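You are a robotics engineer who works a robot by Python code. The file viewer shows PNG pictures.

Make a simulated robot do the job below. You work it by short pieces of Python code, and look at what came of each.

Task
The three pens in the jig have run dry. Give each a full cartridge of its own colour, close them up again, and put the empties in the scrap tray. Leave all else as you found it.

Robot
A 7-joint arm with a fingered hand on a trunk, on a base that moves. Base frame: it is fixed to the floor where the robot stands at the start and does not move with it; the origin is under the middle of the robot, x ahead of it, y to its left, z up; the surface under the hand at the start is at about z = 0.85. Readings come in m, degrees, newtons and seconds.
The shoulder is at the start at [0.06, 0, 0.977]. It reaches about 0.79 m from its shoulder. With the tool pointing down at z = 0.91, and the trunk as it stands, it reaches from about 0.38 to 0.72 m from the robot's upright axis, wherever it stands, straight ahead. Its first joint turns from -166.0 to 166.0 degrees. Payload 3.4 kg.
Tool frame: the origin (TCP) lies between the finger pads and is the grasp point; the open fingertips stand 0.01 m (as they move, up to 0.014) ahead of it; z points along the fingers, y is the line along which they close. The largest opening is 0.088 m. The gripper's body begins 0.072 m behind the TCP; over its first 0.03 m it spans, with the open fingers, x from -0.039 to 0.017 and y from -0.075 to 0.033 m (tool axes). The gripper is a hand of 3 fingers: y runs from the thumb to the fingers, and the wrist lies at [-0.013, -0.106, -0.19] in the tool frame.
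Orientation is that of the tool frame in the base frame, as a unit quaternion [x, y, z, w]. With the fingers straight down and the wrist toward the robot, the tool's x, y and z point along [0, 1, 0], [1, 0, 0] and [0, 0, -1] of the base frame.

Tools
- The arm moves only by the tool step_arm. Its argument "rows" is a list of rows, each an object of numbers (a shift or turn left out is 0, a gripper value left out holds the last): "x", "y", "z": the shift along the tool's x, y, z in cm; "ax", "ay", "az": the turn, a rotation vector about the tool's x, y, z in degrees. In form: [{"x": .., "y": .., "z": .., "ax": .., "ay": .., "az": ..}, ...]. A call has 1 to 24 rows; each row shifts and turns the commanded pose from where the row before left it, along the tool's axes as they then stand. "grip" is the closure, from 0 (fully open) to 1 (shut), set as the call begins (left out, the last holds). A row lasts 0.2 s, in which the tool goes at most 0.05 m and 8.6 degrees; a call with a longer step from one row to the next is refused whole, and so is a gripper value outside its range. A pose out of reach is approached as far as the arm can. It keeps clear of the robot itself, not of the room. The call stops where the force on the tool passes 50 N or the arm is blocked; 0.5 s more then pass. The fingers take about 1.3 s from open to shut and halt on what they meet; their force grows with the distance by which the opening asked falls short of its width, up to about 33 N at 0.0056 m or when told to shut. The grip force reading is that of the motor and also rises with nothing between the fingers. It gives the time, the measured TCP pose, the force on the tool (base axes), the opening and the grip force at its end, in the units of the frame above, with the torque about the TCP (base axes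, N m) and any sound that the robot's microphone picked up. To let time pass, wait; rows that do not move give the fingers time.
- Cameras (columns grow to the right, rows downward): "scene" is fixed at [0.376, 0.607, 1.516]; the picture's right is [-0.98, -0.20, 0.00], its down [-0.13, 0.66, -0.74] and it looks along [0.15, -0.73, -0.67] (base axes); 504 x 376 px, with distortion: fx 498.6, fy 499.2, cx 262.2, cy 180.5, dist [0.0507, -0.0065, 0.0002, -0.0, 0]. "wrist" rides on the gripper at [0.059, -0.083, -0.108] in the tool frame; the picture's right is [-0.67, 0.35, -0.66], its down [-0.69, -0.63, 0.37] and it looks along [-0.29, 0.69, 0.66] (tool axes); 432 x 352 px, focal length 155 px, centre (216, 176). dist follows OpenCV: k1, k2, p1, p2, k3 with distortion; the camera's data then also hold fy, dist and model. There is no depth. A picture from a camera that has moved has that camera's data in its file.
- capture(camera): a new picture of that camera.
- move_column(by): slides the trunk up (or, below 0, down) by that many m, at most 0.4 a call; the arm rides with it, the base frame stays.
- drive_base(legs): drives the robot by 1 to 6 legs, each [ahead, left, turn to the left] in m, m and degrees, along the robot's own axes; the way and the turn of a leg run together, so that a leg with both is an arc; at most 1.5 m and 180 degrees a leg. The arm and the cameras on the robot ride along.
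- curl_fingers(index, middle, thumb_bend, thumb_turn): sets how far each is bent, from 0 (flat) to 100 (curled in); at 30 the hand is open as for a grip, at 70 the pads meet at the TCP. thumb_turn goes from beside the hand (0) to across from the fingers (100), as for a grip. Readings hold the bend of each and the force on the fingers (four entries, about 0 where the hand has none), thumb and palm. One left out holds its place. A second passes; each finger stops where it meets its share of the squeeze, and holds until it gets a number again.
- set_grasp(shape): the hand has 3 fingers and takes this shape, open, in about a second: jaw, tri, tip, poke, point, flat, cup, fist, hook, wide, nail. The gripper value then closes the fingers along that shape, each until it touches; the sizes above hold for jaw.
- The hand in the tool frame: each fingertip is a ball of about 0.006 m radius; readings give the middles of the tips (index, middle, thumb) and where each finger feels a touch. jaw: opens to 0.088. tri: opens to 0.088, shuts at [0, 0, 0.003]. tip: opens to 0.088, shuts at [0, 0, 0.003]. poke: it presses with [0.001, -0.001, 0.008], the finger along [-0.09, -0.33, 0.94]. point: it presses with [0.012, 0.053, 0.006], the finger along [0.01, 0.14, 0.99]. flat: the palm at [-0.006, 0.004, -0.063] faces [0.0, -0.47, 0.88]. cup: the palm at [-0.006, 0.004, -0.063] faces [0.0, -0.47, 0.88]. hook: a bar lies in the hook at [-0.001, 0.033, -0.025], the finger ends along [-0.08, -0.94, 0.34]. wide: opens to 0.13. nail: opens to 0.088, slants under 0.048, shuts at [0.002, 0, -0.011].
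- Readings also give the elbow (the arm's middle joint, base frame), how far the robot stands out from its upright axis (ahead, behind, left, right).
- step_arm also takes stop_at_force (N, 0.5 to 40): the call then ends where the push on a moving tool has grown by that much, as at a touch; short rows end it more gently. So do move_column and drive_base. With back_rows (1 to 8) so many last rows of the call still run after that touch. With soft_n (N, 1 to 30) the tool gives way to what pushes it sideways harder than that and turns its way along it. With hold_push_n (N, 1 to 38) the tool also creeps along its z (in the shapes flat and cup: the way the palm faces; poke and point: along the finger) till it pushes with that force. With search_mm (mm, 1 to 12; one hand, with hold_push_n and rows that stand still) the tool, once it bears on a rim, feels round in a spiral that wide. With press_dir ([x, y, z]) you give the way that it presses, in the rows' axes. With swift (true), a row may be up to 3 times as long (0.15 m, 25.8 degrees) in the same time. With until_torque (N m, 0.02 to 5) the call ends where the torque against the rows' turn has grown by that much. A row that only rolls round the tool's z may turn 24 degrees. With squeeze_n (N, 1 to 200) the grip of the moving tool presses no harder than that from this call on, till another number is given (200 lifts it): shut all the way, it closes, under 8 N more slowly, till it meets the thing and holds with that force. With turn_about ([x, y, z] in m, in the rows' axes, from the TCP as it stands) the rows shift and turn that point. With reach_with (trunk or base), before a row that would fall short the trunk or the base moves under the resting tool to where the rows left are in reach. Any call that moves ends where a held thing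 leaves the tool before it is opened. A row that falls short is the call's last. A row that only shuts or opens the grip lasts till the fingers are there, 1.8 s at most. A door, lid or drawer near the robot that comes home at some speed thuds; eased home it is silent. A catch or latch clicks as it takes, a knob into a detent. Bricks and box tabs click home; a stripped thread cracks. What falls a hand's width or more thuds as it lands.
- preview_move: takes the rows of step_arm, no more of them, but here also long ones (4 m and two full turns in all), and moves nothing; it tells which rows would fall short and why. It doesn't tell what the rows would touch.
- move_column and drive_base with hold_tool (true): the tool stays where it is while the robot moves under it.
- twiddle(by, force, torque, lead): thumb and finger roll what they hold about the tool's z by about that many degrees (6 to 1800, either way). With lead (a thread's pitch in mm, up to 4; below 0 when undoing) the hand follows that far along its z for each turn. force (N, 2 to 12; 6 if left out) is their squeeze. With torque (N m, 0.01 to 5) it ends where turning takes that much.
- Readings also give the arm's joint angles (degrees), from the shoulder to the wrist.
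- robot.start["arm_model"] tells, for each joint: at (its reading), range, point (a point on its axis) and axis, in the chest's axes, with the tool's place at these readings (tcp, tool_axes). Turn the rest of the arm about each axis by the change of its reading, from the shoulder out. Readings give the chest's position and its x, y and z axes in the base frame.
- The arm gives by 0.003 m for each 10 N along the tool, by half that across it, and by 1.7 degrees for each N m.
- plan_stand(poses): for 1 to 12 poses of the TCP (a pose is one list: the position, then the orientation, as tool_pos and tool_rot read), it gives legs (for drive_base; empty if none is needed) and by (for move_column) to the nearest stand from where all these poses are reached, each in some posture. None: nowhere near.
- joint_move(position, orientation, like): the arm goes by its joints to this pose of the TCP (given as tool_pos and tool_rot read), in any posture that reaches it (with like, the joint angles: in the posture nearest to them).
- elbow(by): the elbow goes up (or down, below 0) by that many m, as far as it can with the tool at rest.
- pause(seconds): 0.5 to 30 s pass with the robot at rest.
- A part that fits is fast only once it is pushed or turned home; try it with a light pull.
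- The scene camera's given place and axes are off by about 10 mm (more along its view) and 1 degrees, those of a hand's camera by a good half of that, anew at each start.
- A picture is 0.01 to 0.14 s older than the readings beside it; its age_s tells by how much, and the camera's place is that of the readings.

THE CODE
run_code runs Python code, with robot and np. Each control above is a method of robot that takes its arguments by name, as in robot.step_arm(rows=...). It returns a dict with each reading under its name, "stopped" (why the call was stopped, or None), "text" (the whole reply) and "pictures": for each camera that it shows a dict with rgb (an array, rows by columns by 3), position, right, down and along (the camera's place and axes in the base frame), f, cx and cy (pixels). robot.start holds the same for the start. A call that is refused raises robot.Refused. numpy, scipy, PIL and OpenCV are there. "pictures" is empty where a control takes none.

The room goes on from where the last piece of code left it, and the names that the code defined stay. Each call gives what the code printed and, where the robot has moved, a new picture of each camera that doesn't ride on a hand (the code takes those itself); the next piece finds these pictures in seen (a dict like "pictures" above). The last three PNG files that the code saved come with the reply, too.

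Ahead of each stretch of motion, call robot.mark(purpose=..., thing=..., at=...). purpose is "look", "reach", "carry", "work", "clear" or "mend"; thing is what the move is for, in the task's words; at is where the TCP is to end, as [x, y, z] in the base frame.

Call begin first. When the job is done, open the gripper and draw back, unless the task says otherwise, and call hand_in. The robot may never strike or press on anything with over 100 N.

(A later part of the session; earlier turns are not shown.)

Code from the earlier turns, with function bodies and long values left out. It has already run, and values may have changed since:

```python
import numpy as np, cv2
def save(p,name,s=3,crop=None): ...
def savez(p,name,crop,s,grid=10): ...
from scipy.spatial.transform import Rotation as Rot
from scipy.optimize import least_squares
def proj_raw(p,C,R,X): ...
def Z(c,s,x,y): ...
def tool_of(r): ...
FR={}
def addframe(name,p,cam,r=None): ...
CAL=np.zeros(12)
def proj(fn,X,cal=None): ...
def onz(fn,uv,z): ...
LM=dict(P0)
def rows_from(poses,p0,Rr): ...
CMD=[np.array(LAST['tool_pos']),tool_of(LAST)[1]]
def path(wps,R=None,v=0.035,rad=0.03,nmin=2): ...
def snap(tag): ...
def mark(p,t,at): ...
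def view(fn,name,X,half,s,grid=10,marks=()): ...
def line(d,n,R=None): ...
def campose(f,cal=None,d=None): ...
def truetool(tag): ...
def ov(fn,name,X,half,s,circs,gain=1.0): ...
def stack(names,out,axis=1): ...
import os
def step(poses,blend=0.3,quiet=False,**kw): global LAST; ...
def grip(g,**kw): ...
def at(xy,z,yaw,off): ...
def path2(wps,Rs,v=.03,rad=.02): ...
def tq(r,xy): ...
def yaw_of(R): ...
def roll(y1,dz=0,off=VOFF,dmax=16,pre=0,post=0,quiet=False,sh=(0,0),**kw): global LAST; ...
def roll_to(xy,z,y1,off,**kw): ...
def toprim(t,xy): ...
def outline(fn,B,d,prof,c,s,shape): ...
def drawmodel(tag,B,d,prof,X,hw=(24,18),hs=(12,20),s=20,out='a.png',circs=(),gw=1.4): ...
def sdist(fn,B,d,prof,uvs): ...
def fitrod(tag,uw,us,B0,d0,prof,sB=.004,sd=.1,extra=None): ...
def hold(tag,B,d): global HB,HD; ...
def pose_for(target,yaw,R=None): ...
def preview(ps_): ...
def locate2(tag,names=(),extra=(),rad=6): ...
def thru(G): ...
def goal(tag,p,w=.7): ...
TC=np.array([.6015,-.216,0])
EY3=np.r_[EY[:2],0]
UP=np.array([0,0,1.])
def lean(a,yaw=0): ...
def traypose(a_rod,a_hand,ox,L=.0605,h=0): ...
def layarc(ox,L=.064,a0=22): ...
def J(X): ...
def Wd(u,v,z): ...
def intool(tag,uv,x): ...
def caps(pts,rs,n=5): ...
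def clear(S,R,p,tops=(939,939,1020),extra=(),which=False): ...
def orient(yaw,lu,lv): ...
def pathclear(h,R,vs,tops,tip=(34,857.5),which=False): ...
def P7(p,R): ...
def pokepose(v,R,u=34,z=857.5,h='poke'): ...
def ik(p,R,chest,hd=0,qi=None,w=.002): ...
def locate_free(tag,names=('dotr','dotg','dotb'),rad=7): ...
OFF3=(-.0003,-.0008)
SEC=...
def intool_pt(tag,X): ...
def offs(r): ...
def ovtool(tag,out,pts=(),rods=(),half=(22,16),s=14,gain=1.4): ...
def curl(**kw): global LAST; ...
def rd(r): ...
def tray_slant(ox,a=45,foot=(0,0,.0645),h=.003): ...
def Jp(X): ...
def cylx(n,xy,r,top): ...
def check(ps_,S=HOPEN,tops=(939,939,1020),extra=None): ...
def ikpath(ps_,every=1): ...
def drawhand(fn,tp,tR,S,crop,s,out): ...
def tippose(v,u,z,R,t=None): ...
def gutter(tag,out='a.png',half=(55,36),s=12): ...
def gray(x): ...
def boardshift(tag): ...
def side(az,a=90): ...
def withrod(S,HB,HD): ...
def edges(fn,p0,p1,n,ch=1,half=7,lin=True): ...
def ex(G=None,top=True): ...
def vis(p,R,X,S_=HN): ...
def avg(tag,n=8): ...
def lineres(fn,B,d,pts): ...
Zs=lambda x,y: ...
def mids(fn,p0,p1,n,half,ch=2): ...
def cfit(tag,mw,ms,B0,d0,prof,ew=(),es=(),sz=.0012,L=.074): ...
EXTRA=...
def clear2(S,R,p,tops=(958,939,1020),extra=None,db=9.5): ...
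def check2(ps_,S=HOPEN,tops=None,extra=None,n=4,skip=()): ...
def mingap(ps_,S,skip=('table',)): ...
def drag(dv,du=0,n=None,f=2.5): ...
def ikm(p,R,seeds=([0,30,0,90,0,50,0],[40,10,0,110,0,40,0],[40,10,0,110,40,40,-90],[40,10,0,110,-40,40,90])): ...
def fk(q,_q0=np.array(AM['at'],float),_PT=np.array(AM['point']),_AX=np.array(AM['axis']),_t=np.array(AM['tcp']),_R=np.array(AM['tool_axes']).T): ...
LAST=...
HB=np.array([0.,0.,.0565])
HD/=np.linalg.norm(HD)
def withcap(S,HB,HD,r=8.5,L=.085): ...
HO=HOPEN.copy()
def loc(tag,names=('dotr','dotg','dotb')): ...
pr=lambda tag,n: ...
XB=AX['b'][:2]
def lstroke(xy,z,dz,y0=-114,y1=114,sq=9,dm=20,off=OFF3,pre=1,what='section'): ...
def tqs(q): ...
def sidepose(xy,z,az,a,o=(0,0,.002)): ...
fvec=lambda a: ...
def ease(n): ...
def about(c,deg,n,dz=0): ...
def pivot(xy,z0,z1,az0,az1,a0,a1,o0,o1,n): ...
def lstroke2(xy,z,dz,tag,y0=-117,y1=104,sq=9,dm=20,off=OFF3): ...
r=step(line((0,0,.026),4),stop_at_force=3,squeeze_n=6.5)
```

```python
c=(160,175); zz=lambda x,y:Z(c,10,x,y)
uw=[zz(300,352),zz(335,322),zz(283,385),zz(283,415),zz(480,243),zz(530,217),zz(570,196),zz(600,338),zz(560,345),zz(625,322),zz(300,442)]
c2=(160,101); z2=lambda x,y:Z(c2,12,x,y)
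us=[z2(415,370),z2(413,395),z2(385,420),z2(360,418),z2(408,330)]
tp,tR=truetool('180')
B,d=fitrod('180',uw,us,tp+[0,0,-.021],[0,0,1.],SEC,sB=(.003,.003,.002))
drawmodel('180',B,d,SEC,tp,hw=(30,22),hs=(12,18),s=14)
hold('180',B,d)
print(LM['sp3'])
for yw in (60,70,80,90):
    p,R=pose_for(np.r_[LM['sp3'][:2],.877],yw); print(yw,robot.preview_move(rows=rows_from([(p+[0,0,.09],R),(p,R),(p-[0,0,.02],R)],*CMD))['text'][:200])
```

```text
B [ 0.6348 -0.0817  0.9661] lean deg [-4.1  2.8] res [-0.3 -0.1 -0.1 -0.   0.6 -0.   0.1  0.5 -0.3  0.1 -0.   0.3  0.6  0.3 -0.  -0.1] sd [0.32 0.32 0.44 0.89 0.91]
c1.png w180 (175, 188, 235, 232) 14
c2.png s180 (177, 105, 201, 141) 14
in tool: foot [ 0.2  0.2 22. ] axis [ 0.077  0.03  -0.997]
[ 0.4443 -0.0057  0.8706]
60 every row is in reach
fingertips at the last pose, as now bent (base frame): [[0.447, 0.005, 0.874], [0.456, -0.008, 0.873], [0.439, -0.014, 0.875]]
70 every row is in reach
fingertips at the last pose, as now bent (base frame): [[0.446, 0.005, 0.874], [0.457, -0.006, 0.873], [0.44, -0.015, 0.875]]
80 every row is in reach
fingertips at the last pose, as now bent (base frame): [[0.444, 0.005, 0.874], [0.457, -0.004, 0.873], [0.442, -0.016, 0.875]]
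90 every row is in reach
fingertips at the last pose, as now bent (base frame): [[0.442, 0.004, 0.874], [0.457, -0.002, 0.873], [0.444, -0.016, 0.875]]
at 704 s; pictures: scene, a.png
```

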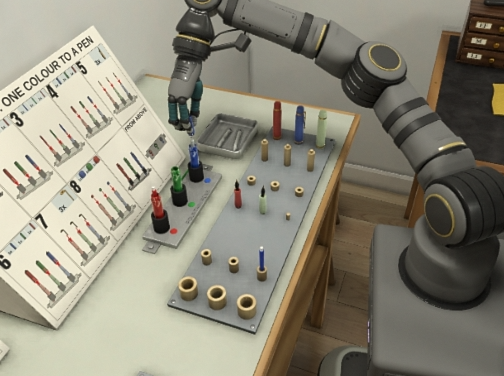

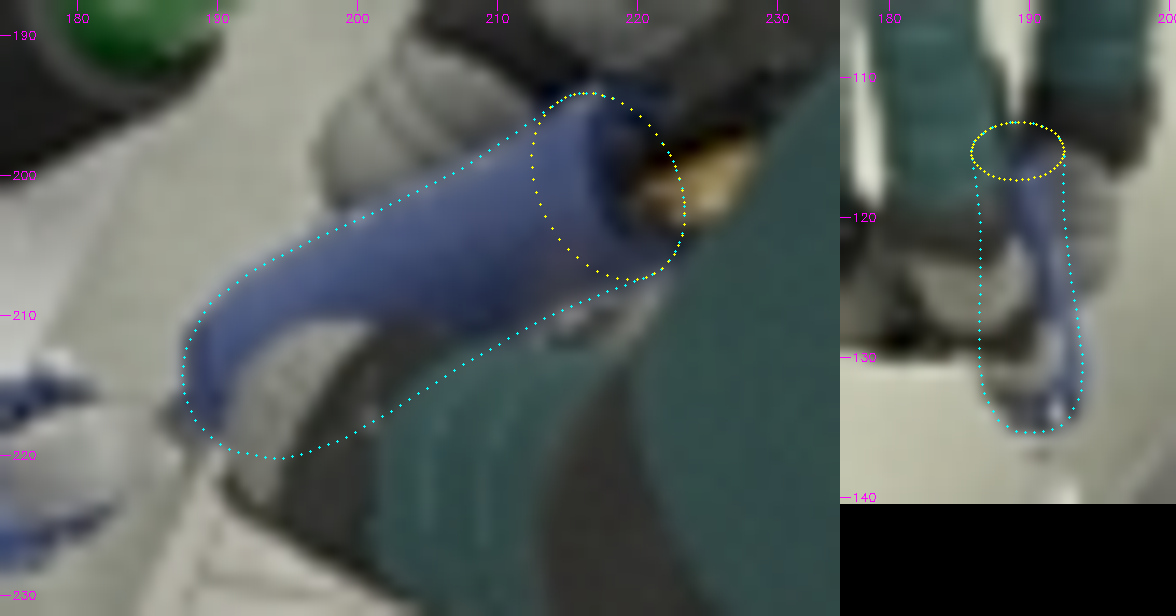

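```python
p,R=pose_for(np.r_[LM['sp3'][:2],.8765],75)
mark('carry','blue pen section',p-[0,0,.017])
ps_=path([np.r_[CMD[0][:2]+[-.02,.005],.997],np.r_[p[:2]+[.01,-.004],.985],p],R,v=.03,rad=.04)
print(len(ps_)); check2(ps_,HO,tops=[958,939,958],extra=EXTRA)
print([k for k in EXTRA] if isinstance(EXTRA,dict) else EXTRA)
r=step(ps_); rd(r)
snap('181')
save(FR['w181']['p'],'a.png',2)
view('s181','c.png',np.r_[LM['sp3'][:2],.89],30,12); view('w181','b.png',np.r_[LM['sp3'][:2],.89],40,10)
```

```text
13
[(21.0, 'grnsec', [-9, 19, 2], 10), (23.8, 'sp3', [-9, 19, 2], 12), (27.9, 'pen2', [-9, 19, 2], 0), (32.7, 'plate', [0, -22, 2], 12)]
[('redsec', np.float64(-105.36690277601424), np.float64(-25.521282512404397), 6.5, 926), ('grnsec', np.float64(-153.16460352083635), np.float64(-25.25969717552866), 6.5, 926), ('redcap', np.float64(-106.82858535775023), np.float64(-248.00810864851033), 11, 948), ('grncap', np.float64(-202.5676595770942), np.float64(-247.52609090689532), 11, 948), ('cb', np.float64(-200.09783879237716), np.float64(110.8916272328259), 4, 931), ('tp1', np.float64(-106.18554897049611), np.float64(-169.77429111841224), 6, 907), ('tp2', np.float64(-154.06636093530935), np.float64(-169.60276907384778), 6, 907), ('tp3', np.float64(-201.94290078779292), np.float64(-169.3941007297894), 6, 907), ('ring1', np.float64(-104.45138170888313), np.float64(176.72020162411576), 14, 882), ('ring2', np.float64(-152.25774226345993), np.float64(176.9682337038231), 14, 882), ('ring3', np.float64(-200.16465187151957), np.float64(177.23508197539658), 14, 882), ('hg', np.float64(-104.2), np.float64(110.6), 8, 882), ('hr', np.float64(-152.3), np.float64(110.7), 8, 882), ('hb', np.float64(-200.1), np.float64(110.9), 8, 882), ('sr1', np.float64(-105.9), np.float64(-93.7), 7, 870), ('sr2', np.float64(-153.8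), np.float64(-93.4), 7, 870), ('sr3', np.float64(-201.7), np.float64(-93.1), 7, 870), ('sp3', np.float64(-200.9), np.float64(-25.0), 7, 870), ('blucap', np.float64(-154.7), np.float64(-247.8), 11, 948)]
t 707.6 pos [ 0.4474 -0.0067  0.8972] cmd [ 0.4462 -0.0071  0.898 ] rot [ 4.8  0.2 75. ] F [0.4, -0.8, -0.5] M [0.02, -0.01, 0.01] gap 0.0047 gf 4.5 ff [4.1, 1.8, 0.1, 0.0, 4.3, 0.0] stopped None {}
t 707.6 bend [66.0, 70.0, 66.0, 100.0] ff [4.1, 1.8, 0.1, 0.0, 4.3, 0.0] F [0.4, -0.8, -0.5] tips [[5.6, 9.5, 4.6], [-8.7, 6.2, 4.5], [-0.2, -10.8, 2.3]] touch [[3.0, 6.2, 5.3], [-5.1, 4.3, 3.7], [0.0, -7.2, 3.0]] None 
c.png s181 (257, 175, 317, 235) 12
b.png w181 (159, 171, 239, 251) 10
at 708 s; pictures: scene, a.png, c.png, b.png
```

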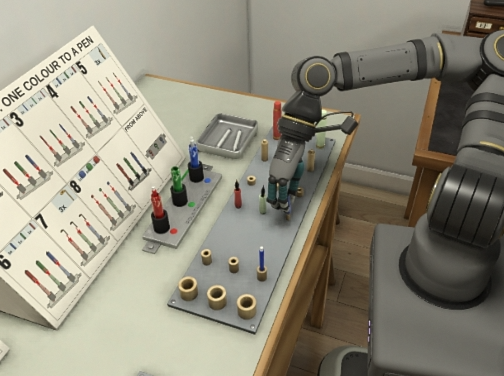

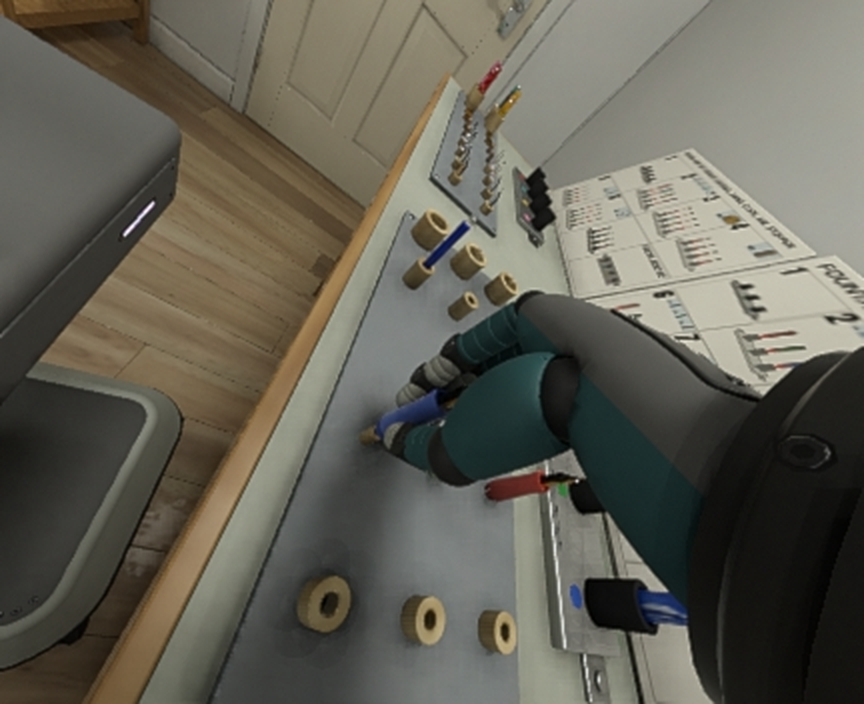

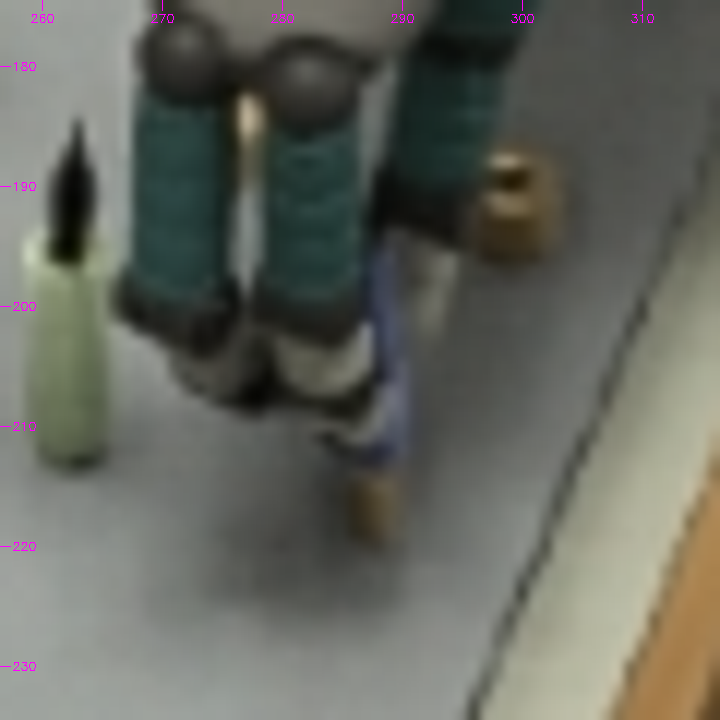

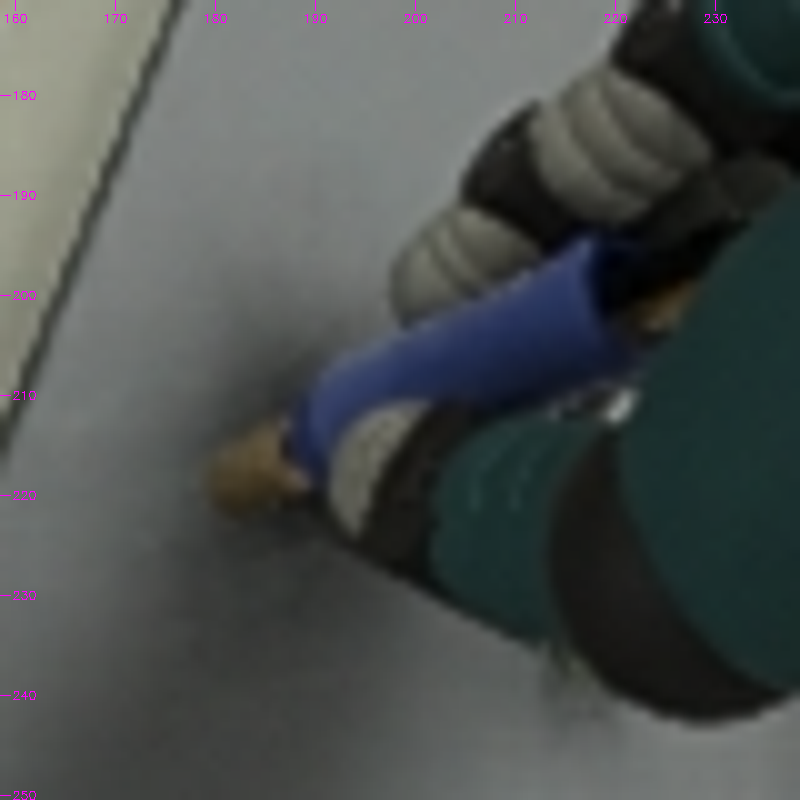

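```python
print(list(LM.keys()))
tp,tR=truetool('181')
c=(159,171); zz=lambda x,y:Z(c,10,x,y)
uw=[zz(300,395),zz(335,360),zz(282,430),zz(295,470),zz(470,305),zz(530,272),zz(580,242),zz(590,388),zz(550,398),zz(630,372),zz(320,490)]
c2=(257,175); z2=lambda x,y:Z(c2,12,x,y)
us=[z2(414,400),z2(412,430),z2(385,466),z2(365,464),z2(405,330)]
B,d=fitrod('181',uw,us,tp+tR@HB,tR@HD,SEC,sB=(.003,.003,.002))
sp=LM['sp3']
drawmodel('181',B,d,SEC,tp-[0,0,.015],hw=(30,22),hs=(12,18),s=14,circs=[(sp,.0036),(np.r_[sp[:2],.858],.0036)])
print(B-sp)
```

```text
['ring1', 'ring2', 'ring3', 'cg', 'cr', 'cb', 'sp1', 'sp2', 'sp3', 'sr3', 'tp1', 'tp2', 'kp1', 'kp3', 'screw3', 'dotr', 'dotg', 'dotb', 'jscrew', 'topr', 'jscrew2', 'kp2', 'screw1', 'screw2', 'screw4', 'sr1', 'sr2', 'topb', 'topg', 'tp3']
B [ 0.4437 -0.0051  0.8757] lean deg [3.9 1.4] res [-0.   0.3  0.3  0.1 -0.1  0.2  0.1  0.3 -0.3  0.2 -0.  -0.4 -0.6 -0.6 -0.7 -0.3] sd [0.54 0.43 0.84 1.6  1.12]
c1.png w181 (168, 193, 228, 237) 14
c2.png s181 (274, 190, 298, 226) 14
[-0.0007  0.0006  0.005 ]
at 708 s; pictures: a.png
```

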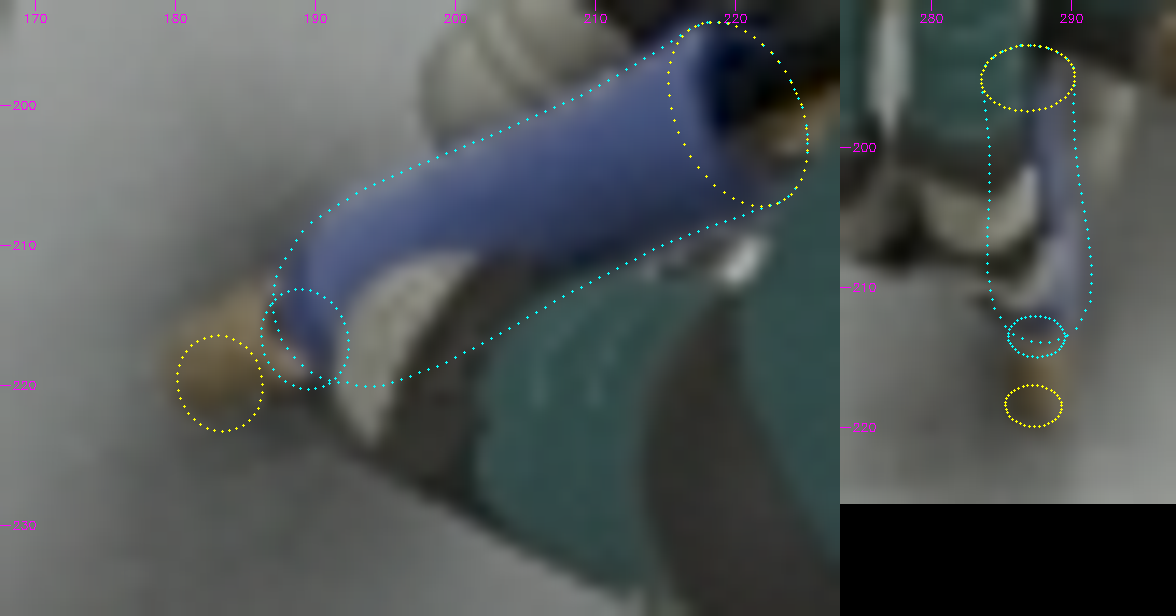

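```python
names=['sr3','sr2','sr1','dotb','cb','cr','cg','ring3','ring2']
for n in names:
    print(n,np.round(proj('w181',LM[n])[0],1))
for i,n in enumerate(['sr3','sr2','sr1','dotb']):
    ov('w181','t%d.png'%i,LM[n],18,10,[(LM[n],.0074),(LM[n],.003)],1.2)
stack(['t0.png','t1.png','t2.png','t3.png'],'a.png')
for i,n in enumerate(['cr','cg','ring3','ring2']):
    ov('w181','t%d.png'%i,LM[n],12,15,[(LM[n],.0076 if n[0]=='c' else .0135)],1.2)
stack(['t0.png','t1.png','t2.png','t3.png'],'b.png')
for i in range(4): os.remove('t%d.png'%i)
```

```text
sr3 [165.5 302.8]
sr2 [215.8 310.8]
sr1 [253.1 316.8]
dotb [288.3 297.9]
cb [237.7 108.9]
cr [261.4 130.7]
cg [281.3 149.1]
ring3 [219.8 110.2]
ring2 [238.9 126.7]
t0.png w181 (147, 284, 183, 320) 10
t1.png w181 (197, 292, 233, 328) 10
t2.png w181 (235, 298, 271, 334) 10
t3.png w181 (270, 279, 306, 315) 10
t0.png w181 (249, 118, 273, 142) 15
t1.png w181 (269, 137, 293, 161) 15
t2.png w181 (207, 98, 231, 122) 15
t3.png w181 (226, 114, 250, 138) 15
at 708 s; pictures: a.png, b.png
```

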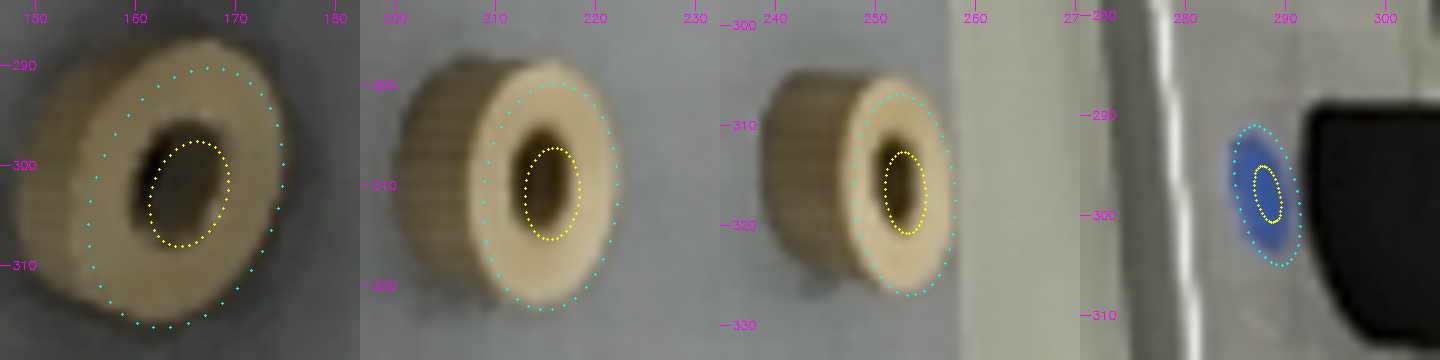

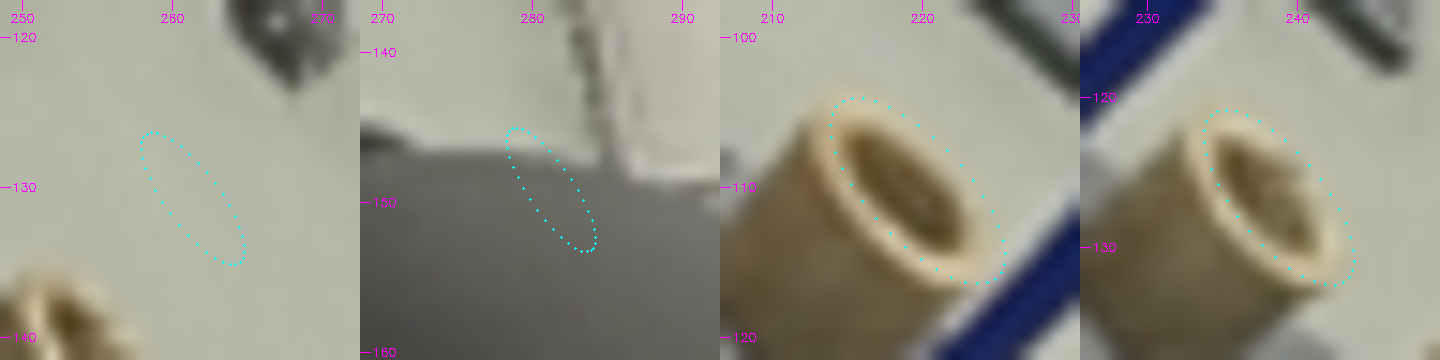

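```python
def locpts(tag,obs):
    fn='w'+tag; f=FR[fn]; f['d']=np.zeros(6); X=np.array([LM[n] if isinstance(n,str) else n for n,_ in obs]); uv=np.array([u for _,u in obs])
    s=least_squares(lambda d:np.r_[((proj_raw(f['p'],*campose(f,CAL,d),X)-uv)/.3).ravel(),d[:3]/.001,d[3:]/.003],np.zeros(6),x_scale=.001,loss='soft_l1'); f['d']=s.x
    print(tag,'d',np.round(s.x*1000,1),'res',np.round(s.fun[:-6]*.3,1))
locpts('181',[('sr3',(164.3,301.5)),('sr2',(214.6,309.7)),('sr1',(252.1,315.7)),('dotb',(287.3,297.7)),('ring3',(218.6,110.1)),('ring2',(237.8,126.5))])
tp,tR=truetool('181')
B,d=fitrod('181',uw,us,tp+tR@HB,tR@HD,SEC,sB=(.003,.003,.002))
drawmodel('181',B,d,SEC,tp-[0,0,.015],hw=(30,22),hs=(12,18),s=14,circs=[(sp,.0036),(np.r_[sp[:2],.858],.0036)])
print(B-sp); hold('181',B,d)
```

```text
181 d [ 0.9 -0.8  0.7  3.1 -0.7 -0.6] res [-0.1  0.1  0.   0.  -0.1  0.   0.1 -0.5  0.3  0.1  0.2  0. ]
B [ 0.4447 -0.0057  0.8761] lean deg [2.8 0.2] res [-0.2  0.2  0.2 -0.  -0.1  0.1 -0.   0.2 -0.3 -0.   0.  -0.  -0.1  0.  -0.3 -0.1] sd [0.4  0.3  0.52 1.54 0.94]
c1.png w181 (168, 193, 228, 237) 14
c2.png s181 (273, 189, 297, 225) 14
[0.0003 0.     0.0054]
in tool: foot [ 2.5 -0.6 22. ] axis [ 0.028  0.06  -0.998]
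at 708 s; pictures: a.png
```

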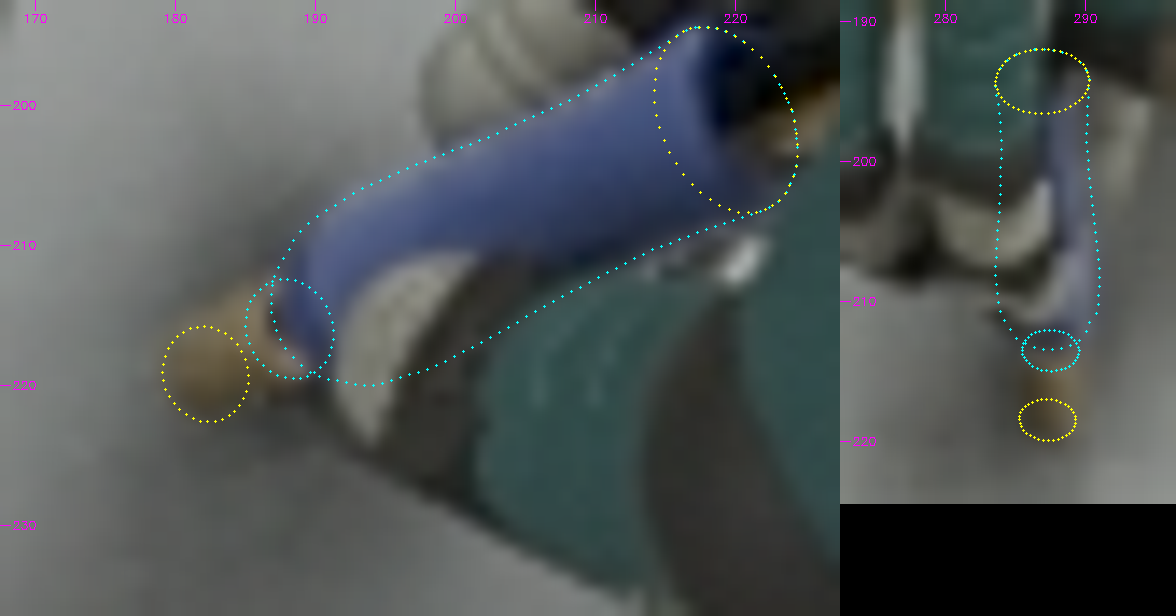

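```python
def fix_pose(tag,B,d,target,frac=1.):
    """command pose that brings the held foot B to target and its axis d upright"""
    tp,tR=truetool(tag); w=np.cross(d,UP); Q=Rot.from_rotvec(w*frac).as_matrix()
    tp2=np.array(target)-Q@(B-tp); return CMD[0]+(tp2-tp),Q@CMD[1]
p,R=fix_pose('181',B,d,np.r_[sp[:2]+[-.0004,0],.873],.7)
ps_=[(p,R)]+[(p-[0,0,z],R) for z in(.005,.010,.014,.017)]
r=step(ps_,stop_at_force=3); rd(r)
snap('182'); view('s182','c.png',np.r_[LM['sp3'][:2],.88],30,12); view('w182','b.png',np.r_[LM['sp3'][:2],.875],40,10)
```

```text
t 709.5 pos [ 0.4438 -0.0059  0.8784] cmd [ 0.4447 -0.0072  0.8784] rot [ 3.8 -1.4 75.1] F [0.2, 0.5, 1.7] M [-0.04, 0.0, -0.01] gap 0.0047 gf 5.6 ff [4.6, 1.4, 0.0, 0.1, 5.7, 0.1] stopped stopped in row 5: the force on the tool changed by as much as was asked; the commanded pose now lies on the row's line, as far along as the tool got {}
t 709.5 bend [66.0, 70.0, 66.0, 100.0] ff [4.6, 1.4, 0.0, 0.1, 5.7, 0.1] F [0.2, 0.5, 1.7] tips [[5.6, 9.0, 4.2], [-8.9, 6.0, 2.8], [-0.2, -10.8, 2.3]] touch [[4.7, 4.7, 3.8], [-5.0, 4.1, 4.0], [0.0, -6.7, 2.7]] stopped in row 5: the force on the tool changed by as much as was asked; the commanded pose now lies on the row's line, as far along as the tool got 
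c.png s182 (257, 179, 317, 239) 12
b.png w182 (162, 170, 242, 250) 10
at 709 s; pictures: scene, c.png, b.png
```

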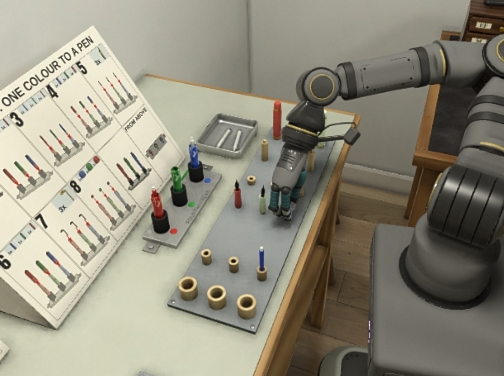

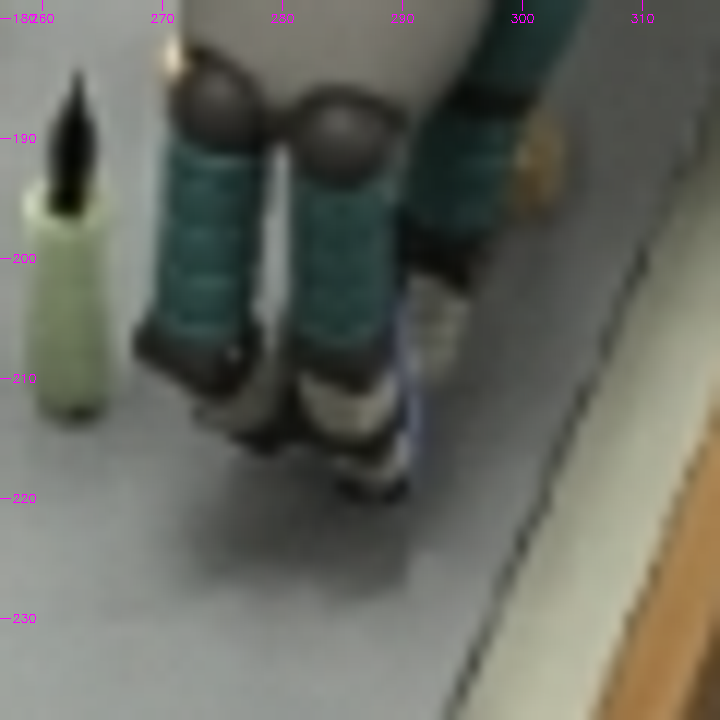

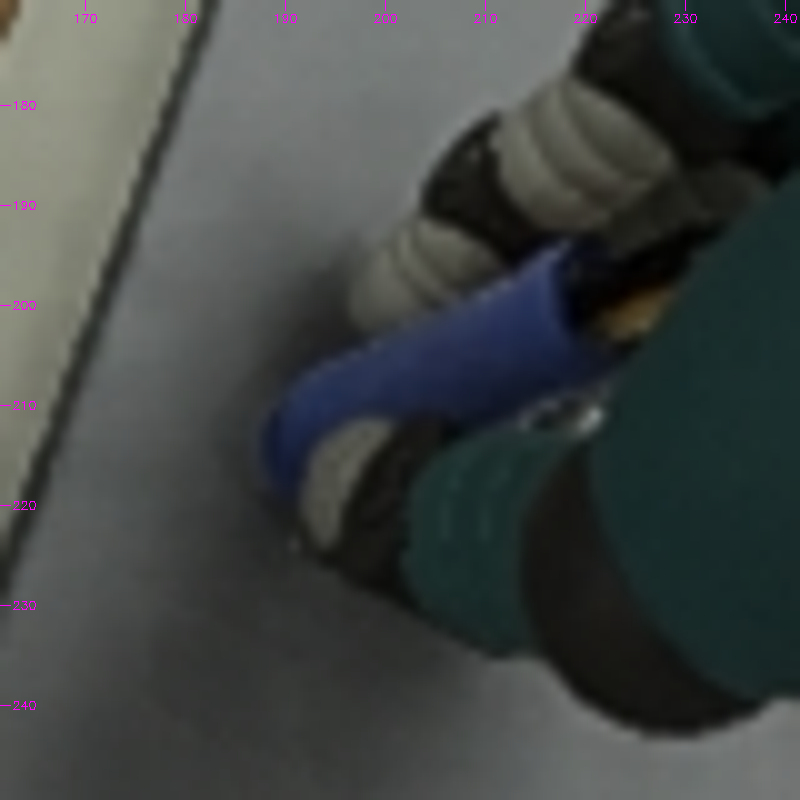

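```python
BSEC=(CMD[0].copy(),CMD[1].copy())
mark('clear','blue pen section',CMD[0]+[0,0,.06])
r=step([(CMD[0].copy(),CMD[1].copy())]*2+[(CMD[0]+[0,0,z],CMD[1]) for z in(.004,.018,.04,.06)],grip=.72)
EXTRA=[e for e in EXTRA if e[0]!='sp3']+[('blusec',-200.9,-25.0,6.5,920)]
TOPS=[958,939,958]
p,R=at(XB,.9485,0,(0,0))
mark('reach','empty blue cartridge',p)
ps_=path([np.r_[CMD[0][:2]+[.01,-.004],.985],np.r_[p[:2],.992],p+[0,0,.003]],R,v=.03,rad=.03)
print(len(ps_)); g=check2(ps_,HO,extra=EXTRA)
r=step(ps_)
snap('183'); loc('183'); intool_pt('183',np.r_[XB,.9485])
save(FR['s183']['p'],'a.png',4,(170,90,330,240))
view('w183','b.png',np.r_[XB,.95],40,10)
```

```text
t 712.3 pos [ 0.4419 -0.0089  0.9375] cmd [ 0.4439 -0.0077  0.9381] rot [ 3.8 -1.4 75.1] F [-0.2, 0.4, -0.1] M [-0.02, 0.0, -0.01] gap 0.0246 gf 0.0 ff [0.0, 0.0, 0.1, 0.0, 0.1, 0.1] stopped None {}
16
[(6.7, 'pen2', [-9, 19, 2], 14), (20.6, 'blusec', [-9, 19, 2], 0), (27.2, 'grnsec', [-9, 19, 2], 0), (47.9, 'sock2', [-9, 19, 2], 15)]
t 716.6 pos [ 0.6351 -0.0817  0.9528] cmd [ 0.6348 -0.0823  0.9519] rot [-0.  -0.2  0. ] F [0.4, 0.1, -0.1] M [0.0, -0.01, 0.01] gap 0.0246 gf 0.2 ff [0.1, 0.0, 0.0, 0.0, 0.0, 0.0] stopped None {}
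['dotr', 'dotg', 'dotb'] 183 d [-0.4  0.2 -1.1 -0.1  0.1 -0.4] cost 1.2 [ 0.6347 -0.0815  0.9517]
in tool [-1.1  0.2  3.2]
b.png w183 (165, 171, 245, 251) 10
at 717 s; pictures: scene, a.png, b.png
```

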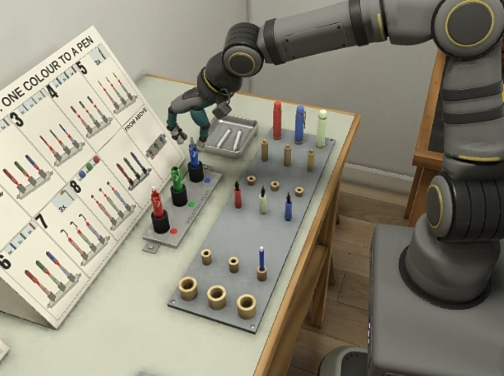

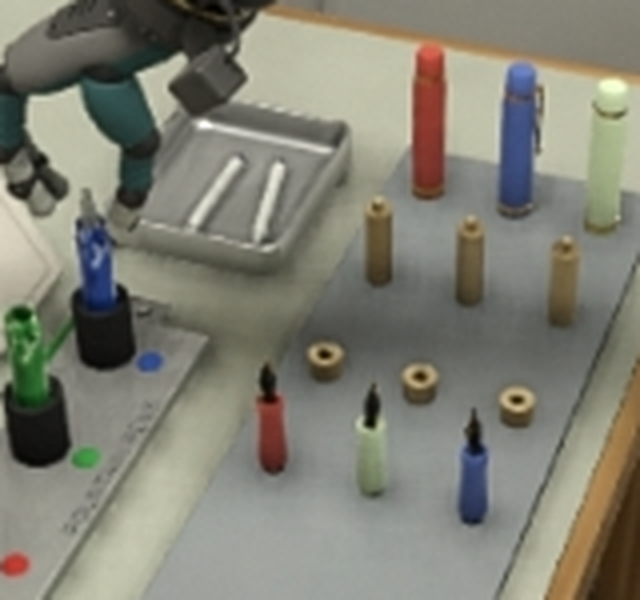

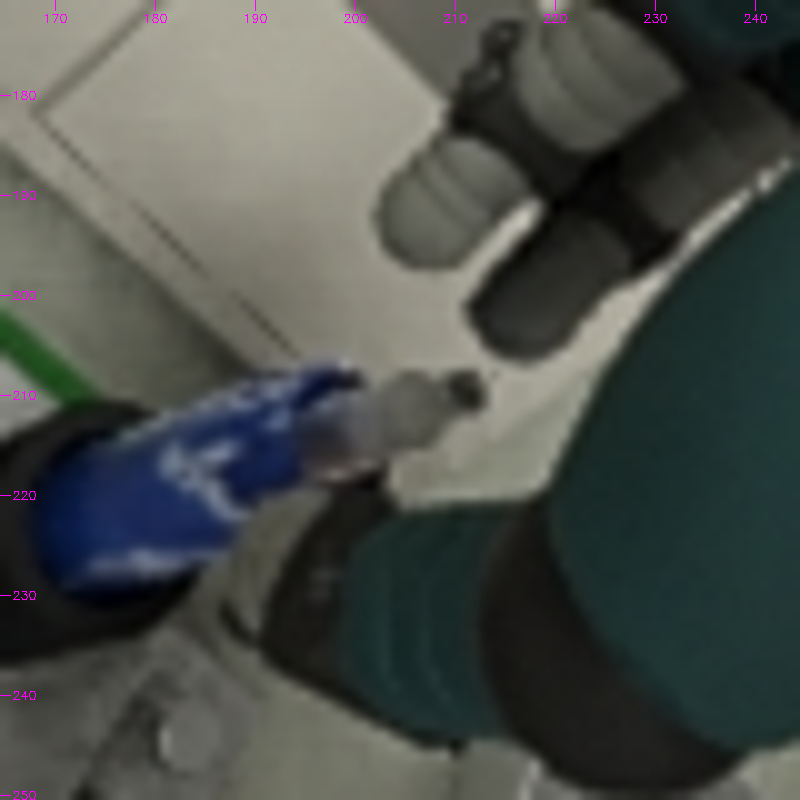

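```python
p=CMD[0]+np.array([0,-.0009,-.0033])
r=step([(p,CMD[1])],squeeze_n=2,blend=0)
r=grip(1.0,squeeze_n=2); rd(r)
snap('184'); view('w184','b.png',np.r_[XB,.95],40,10)
```

```text
t 717.3 pos [ 0.6355 -0.0813  0.9502] cmd [ 0.6348 -0.0832  0.9486] rot [-0.  -0.2  0. ] F [-0.2, -1.2, 0.4] M [0.0, 0.0, 0.0] gap 0.0246 gf 0.2 ff [0.1, 0.0, 0.1, 0.0, 0.1, 0.1] stopped None {}
t 718.9 pos [ 0.6356 -0.0813  0.9507] cmd [ 0.6348 -0.0832  0.9486] rot [-0.  -0.2  0. ] F [0.5, 0.3, 1.5] M [-0.01, -0.02, -0.02] gap 0.0004 gf 1.8 ff [0.7, 3.4, 0.0, 0.0, 2.5, 0.0] stopped None {}
t 718.9 bend [70.0, 70.0, 70.0, 100.0] ff [0.7, 3.4, 0.0, 0.0, 2.5, 0.0] F [0.5, 0.3, 1.5] tips [[4.4, 4.6, 2.7], [-9.4, 5.1, 4.4], [0.4, -8.6, 3.3]] touch [[0.1, 2.6, 2.3], [-5.6, 3.4, 10.4], [-1.4, -3.4, 3.0]] None 
b.png w184 (164, 169, 244, 249) 10
at 719 s; pictures: scene, b.png
```

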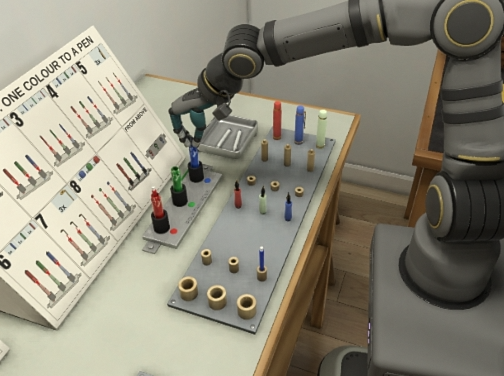

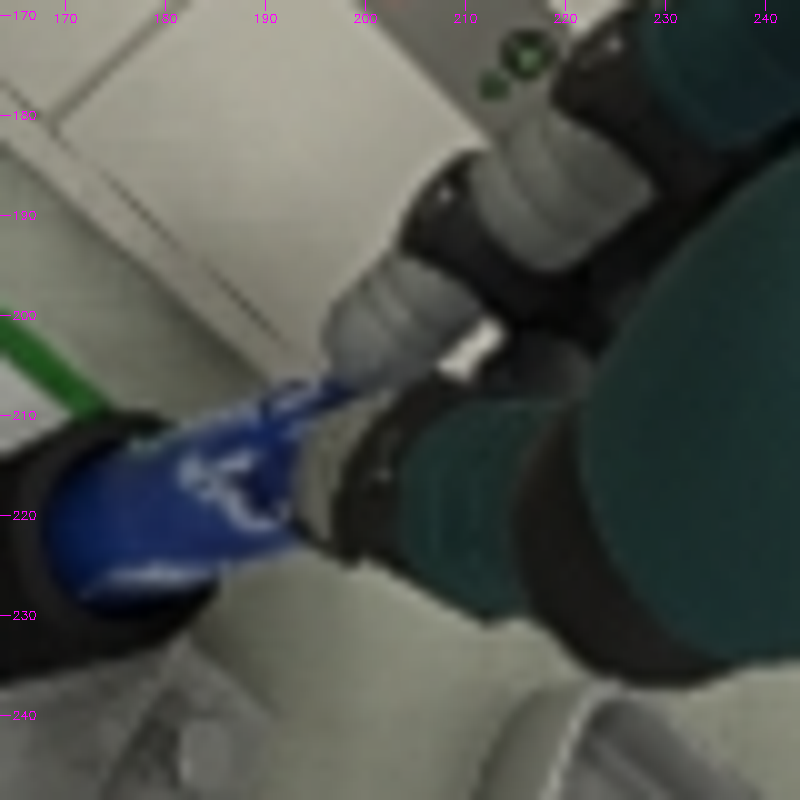

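```python
mark('carry','empty blue cartridge',np.r_[TC[:2],.90])
CMD[0]=np.r_[CMD[0][0]+.0003,-.0822,CMD[0][2]]
r=step([(CMD[0]+[0,0,z],CMD[1]) for z in (.006,.018,.032)]); rd(r)
snap('185'); view('w185','b.png',np.r_[XB,.97],40,10); view('s185','c.png',np.r_[XB,.96],30,12)
```

```text
t 720.1 pos [ 0.6349 -0.0809  0.9816] cmd [ 0.6351 -0.0818  0.9809] rot [-0.  -0.2  0. ] F [0.3, -0.3, -0.8] M [0.01, 0.02, 0.02] gap 0.0004 gf 1.4 ff [0.8, 1.4, 0.0, 0.1, 2.0, 0.0] stopped None {}
t 720.1 bend [70.0, 70.0, 70.0, 100.0] ff [0.8, 1.4, 0.0, 0.1, 2.0, 0.0] F [0.3, -0.3, -0.8] tips [[4.9, 5.9, 3.0], [-10.3, 3.9, 4.8], [-0.6, -6.2, 3.7]] touch [[1.0, 4.2, 2.8], [-5.0, 3.1, 4.1], [-0.8, -2.3, 3.4]] None 
b.png w185 (159, 173, 239, 253) 10
c.png s185 (160, 105, 220, 165) 12
at 720 s; pictures: scene, b.png, c.png
```

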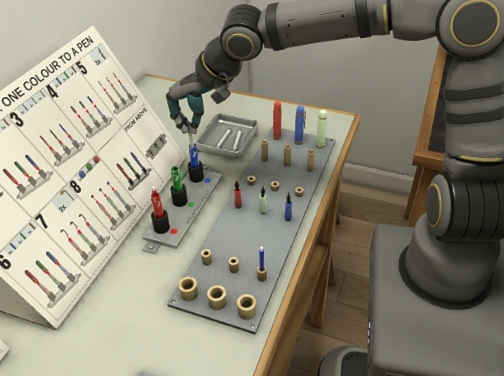

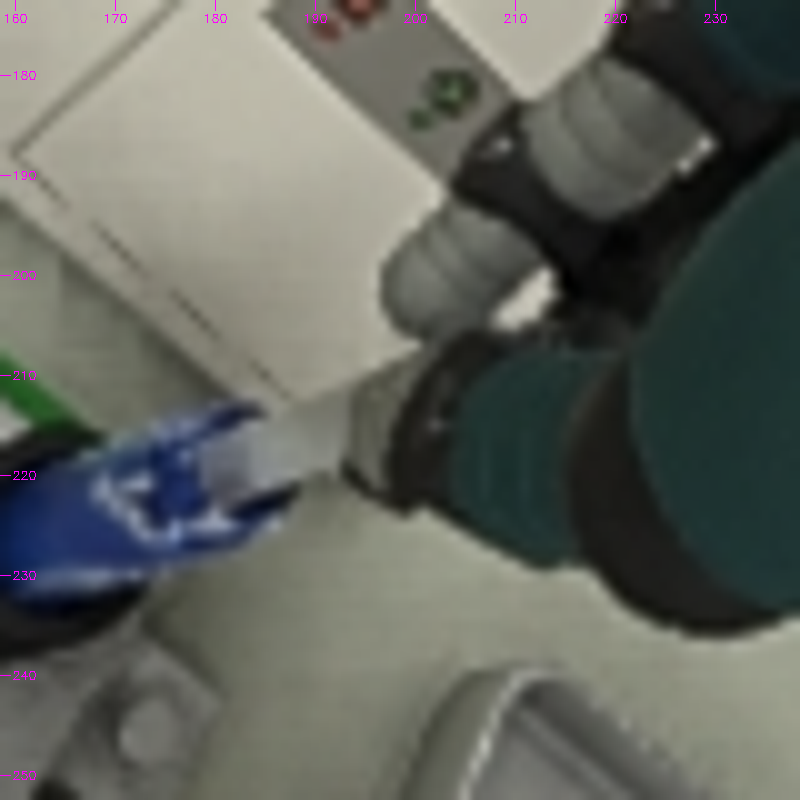

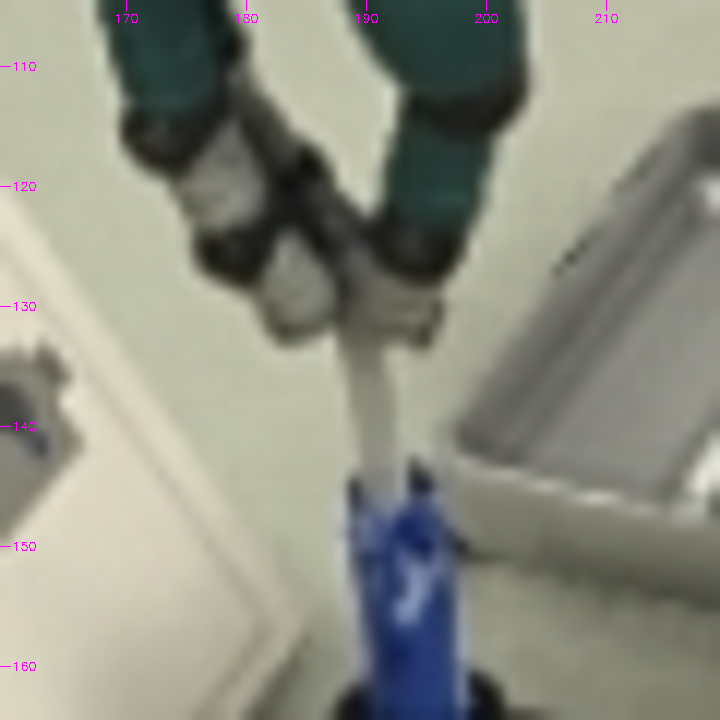

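```python
for x,y in[(195,225),(240,160),(262,238),(277,163),(150,215),(200,135),(320,145),(265,255)]:
    print((x,y),np.round(Jp(onz('s183',Z((170,90),4,x,y),.8555)),1))
print(Jp(np.r_[TC[:2],0]) , TC)
foot=np.array([-.002,.002,.066])
p,R=tray_slant(.026,45,foot); print(p,Jp(p),Jp(p+R@foot))
top=np.r_[CMD[0][:2],1.014]
pm,Rm=tray_slant(.026,30,foot,h=.045)
ps_=path2([top,np.r_[CMD[0][:2]-.05*EY3[:2],1.014],pm,p],[CMD[1],lean(8),Rm,R],v=.03,rad=.015)
print(len(ps_)); check2(ps_,HO,extra=EXTRA,tops=[958,939,939])
for q,Q in ps_: print(np.round(Jp(q)),np.round(Jp(q+Q@foot)))
preview(ps_)
```

```text
(195, 225) [   0.3 -180.1  855.5]
(240, 160) [  -0.2 -241.1  855.5]
(262, 238) [ -37.1 -181.6  855.5]
(277, 163) [ -20.4 -245.2  855.5]
(150, 215) [  26.2 -180.1  855.5]
(200, 135) [  29.7 -255.4  855.5]
(320, 145) [ -36.8 -268.6  855.5]
(265, 255) [ -43.9 -169.   855.5]
[ -11.6736 -206.9088    0.    ] [ 0.6015 -0.216   0.    ]
[ 0.6276 -0.205   0.903 ] [  12.3264 -191.8255  902.9548] [  14.3264 -239.9088  857.7   ]
11
[(19.1, 'redsec', [62, -95, -122], 10), (24.0, 'tray', [5, 21, 2], 10), (30.9, 'board', [7, 36, -24], 10), (32.0, 'pen2', [9, -24, -97], 10)]
[ -0. -69. 990.] [  2. -71. 924.]
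[  -0.  -70. 1006.] [  2. -72. 940.]
[  -0.  -89. 1014.] [  2. -94. 948.]
[  -0. -115. 1013.] [   2. -125.  948.]
[   3. -140. 1000.] [   5. -156.  936.]
[   6. -164.  984.] [   8. -187.  922.]
[  10. -187.  968.] [  12. -217.  910.]
[  12. -202.  949.] [  14. -238.  894.]
[  12. -198.  928.] [  14. -240.  877.]
[  12. -194.  912.] [  14. -240.  865.]
[  12. -192.  903.] [  14. -240.  858.]
every row is in reach
fingertips at the last pose, as now bent (base frame): [[0.635, -0.205, 0.898], [0.631, -0.216, 0.908], [0.621, -0.206, 0.901]]
at 720 s; pictures: scene
```

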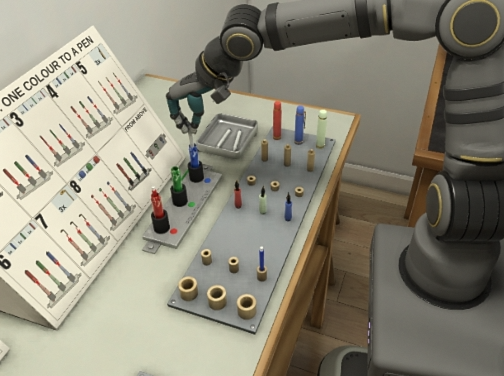

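```python
mark('carry','empty blue cartridge',p)
keep=(CMD[0].copy(),CMD[1].copy())
up=[(np.r_[CMD[0][:2],z],CMD[1].copy()) for z in(.99,1.004,1.015)]
CMD[0]=up[-1][0].copy()
ps_=path2([np.r_[CMD[0][:2]-.05*EY3[:2],1.02],pm,p],[lean(8),Rm,R],v=.028,rad=.015)
CMD[0],CMD[1]=keep
ps_=up+ps_; print(len(ps_))
r=step(ps_); rd(r)
snap('186'); save(FR['s186']['p'],'a.png',6,(170,90,290,190)); view('w186','b.png',p+R@foot*.4,60,7)
```

```text
14
t 723.5 pos [ 0.6278 -0.2045  0.9027] cmd [ 0.6277 -0.2049  0.9029] rot [-44.4   7.4  -0.3] F [-0.3, 0.3, 0.4] M [0.0, 0.02, 0.0] gap 0.0004 gf 1.9 ff [1.4, 1.5, 0.0, 0.0, 1.4, 0.0] stopped None {}
t 723.5 bend [70.0, 70.0, 70.0, 100.0] ff [1.4, 1.5, 0.0, 0.0, 1.4, 0.0] F [-0.3, 0.3, 0.4] tips [[4.9, 5.9, 3.0], [-10.3, 3.9, 4.8], [0.2, -5.0, 3.3]] touch [[0.7, 4.1, 2.9], [-4.7, 3.4, 3.1], [-0.8, -1.4, 3.2]] None 
b.png w186 (130, 155, 250, 275) 7
at 723 s; pictures: scene, a.png, b.png
```

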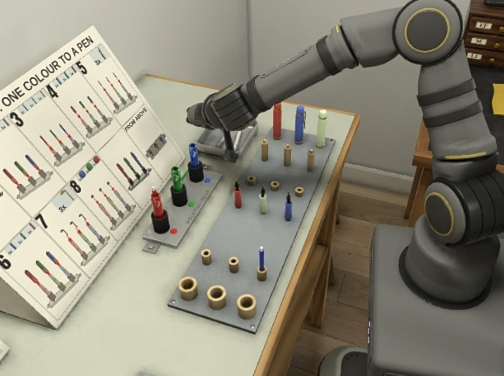

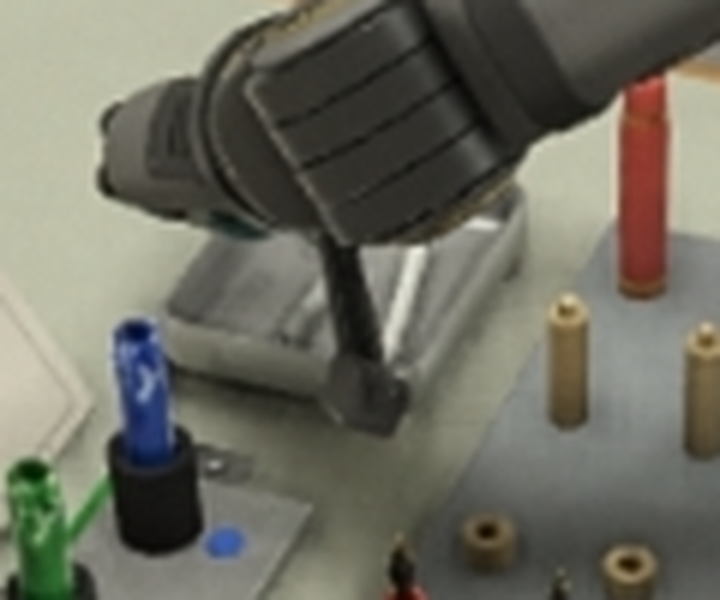

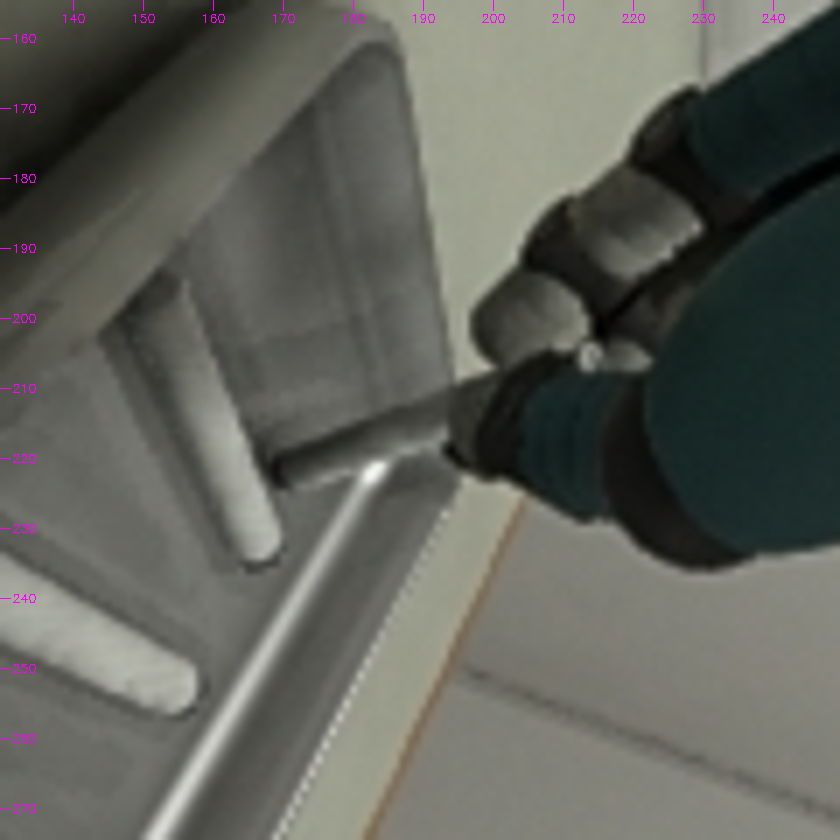

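```python
mark('clear','empty blue cartridge',CMD[0]+[0,0,.05])
r=step([(CMD[0].copy(),CMD[1].copy())]*3+[(CMD[0]+[0,0,z],CMD[1]) for z in(.006,.022,.04)],grip=.62,squeeze_n=200); rd(r)
snap('187'); save(FR['w187']['p'],'b.png',2)
```

```text
t 726.3 pos [ 0.6284 -0.2058  0.9444] cmd [ 0.6279 -0.2051  0.9433] rot [-44.4   7.3  -0.1] F [-0.4, 0.1, -0.3] M [0.03, -0.02, -0.02] gap 0.0334 gf 0.1 ff [0.1, 0.0, 0.0, 0.0, 0.1, 0.0] stopped None {}
t 726.3 bend [55.0, 55.0, 56.0, 100.0] ff [0.1, 0.0, 0.0, 0.0, 0.1, 0.0] F [-0.4, 0.1, -0.3] tips [[4.6, 23.9, 3.3], [-9.4, 23.0, 3.8], [0.1, -23.0, 2.2]] touch [] None
at 726 s; pictures: scene, b.png
```

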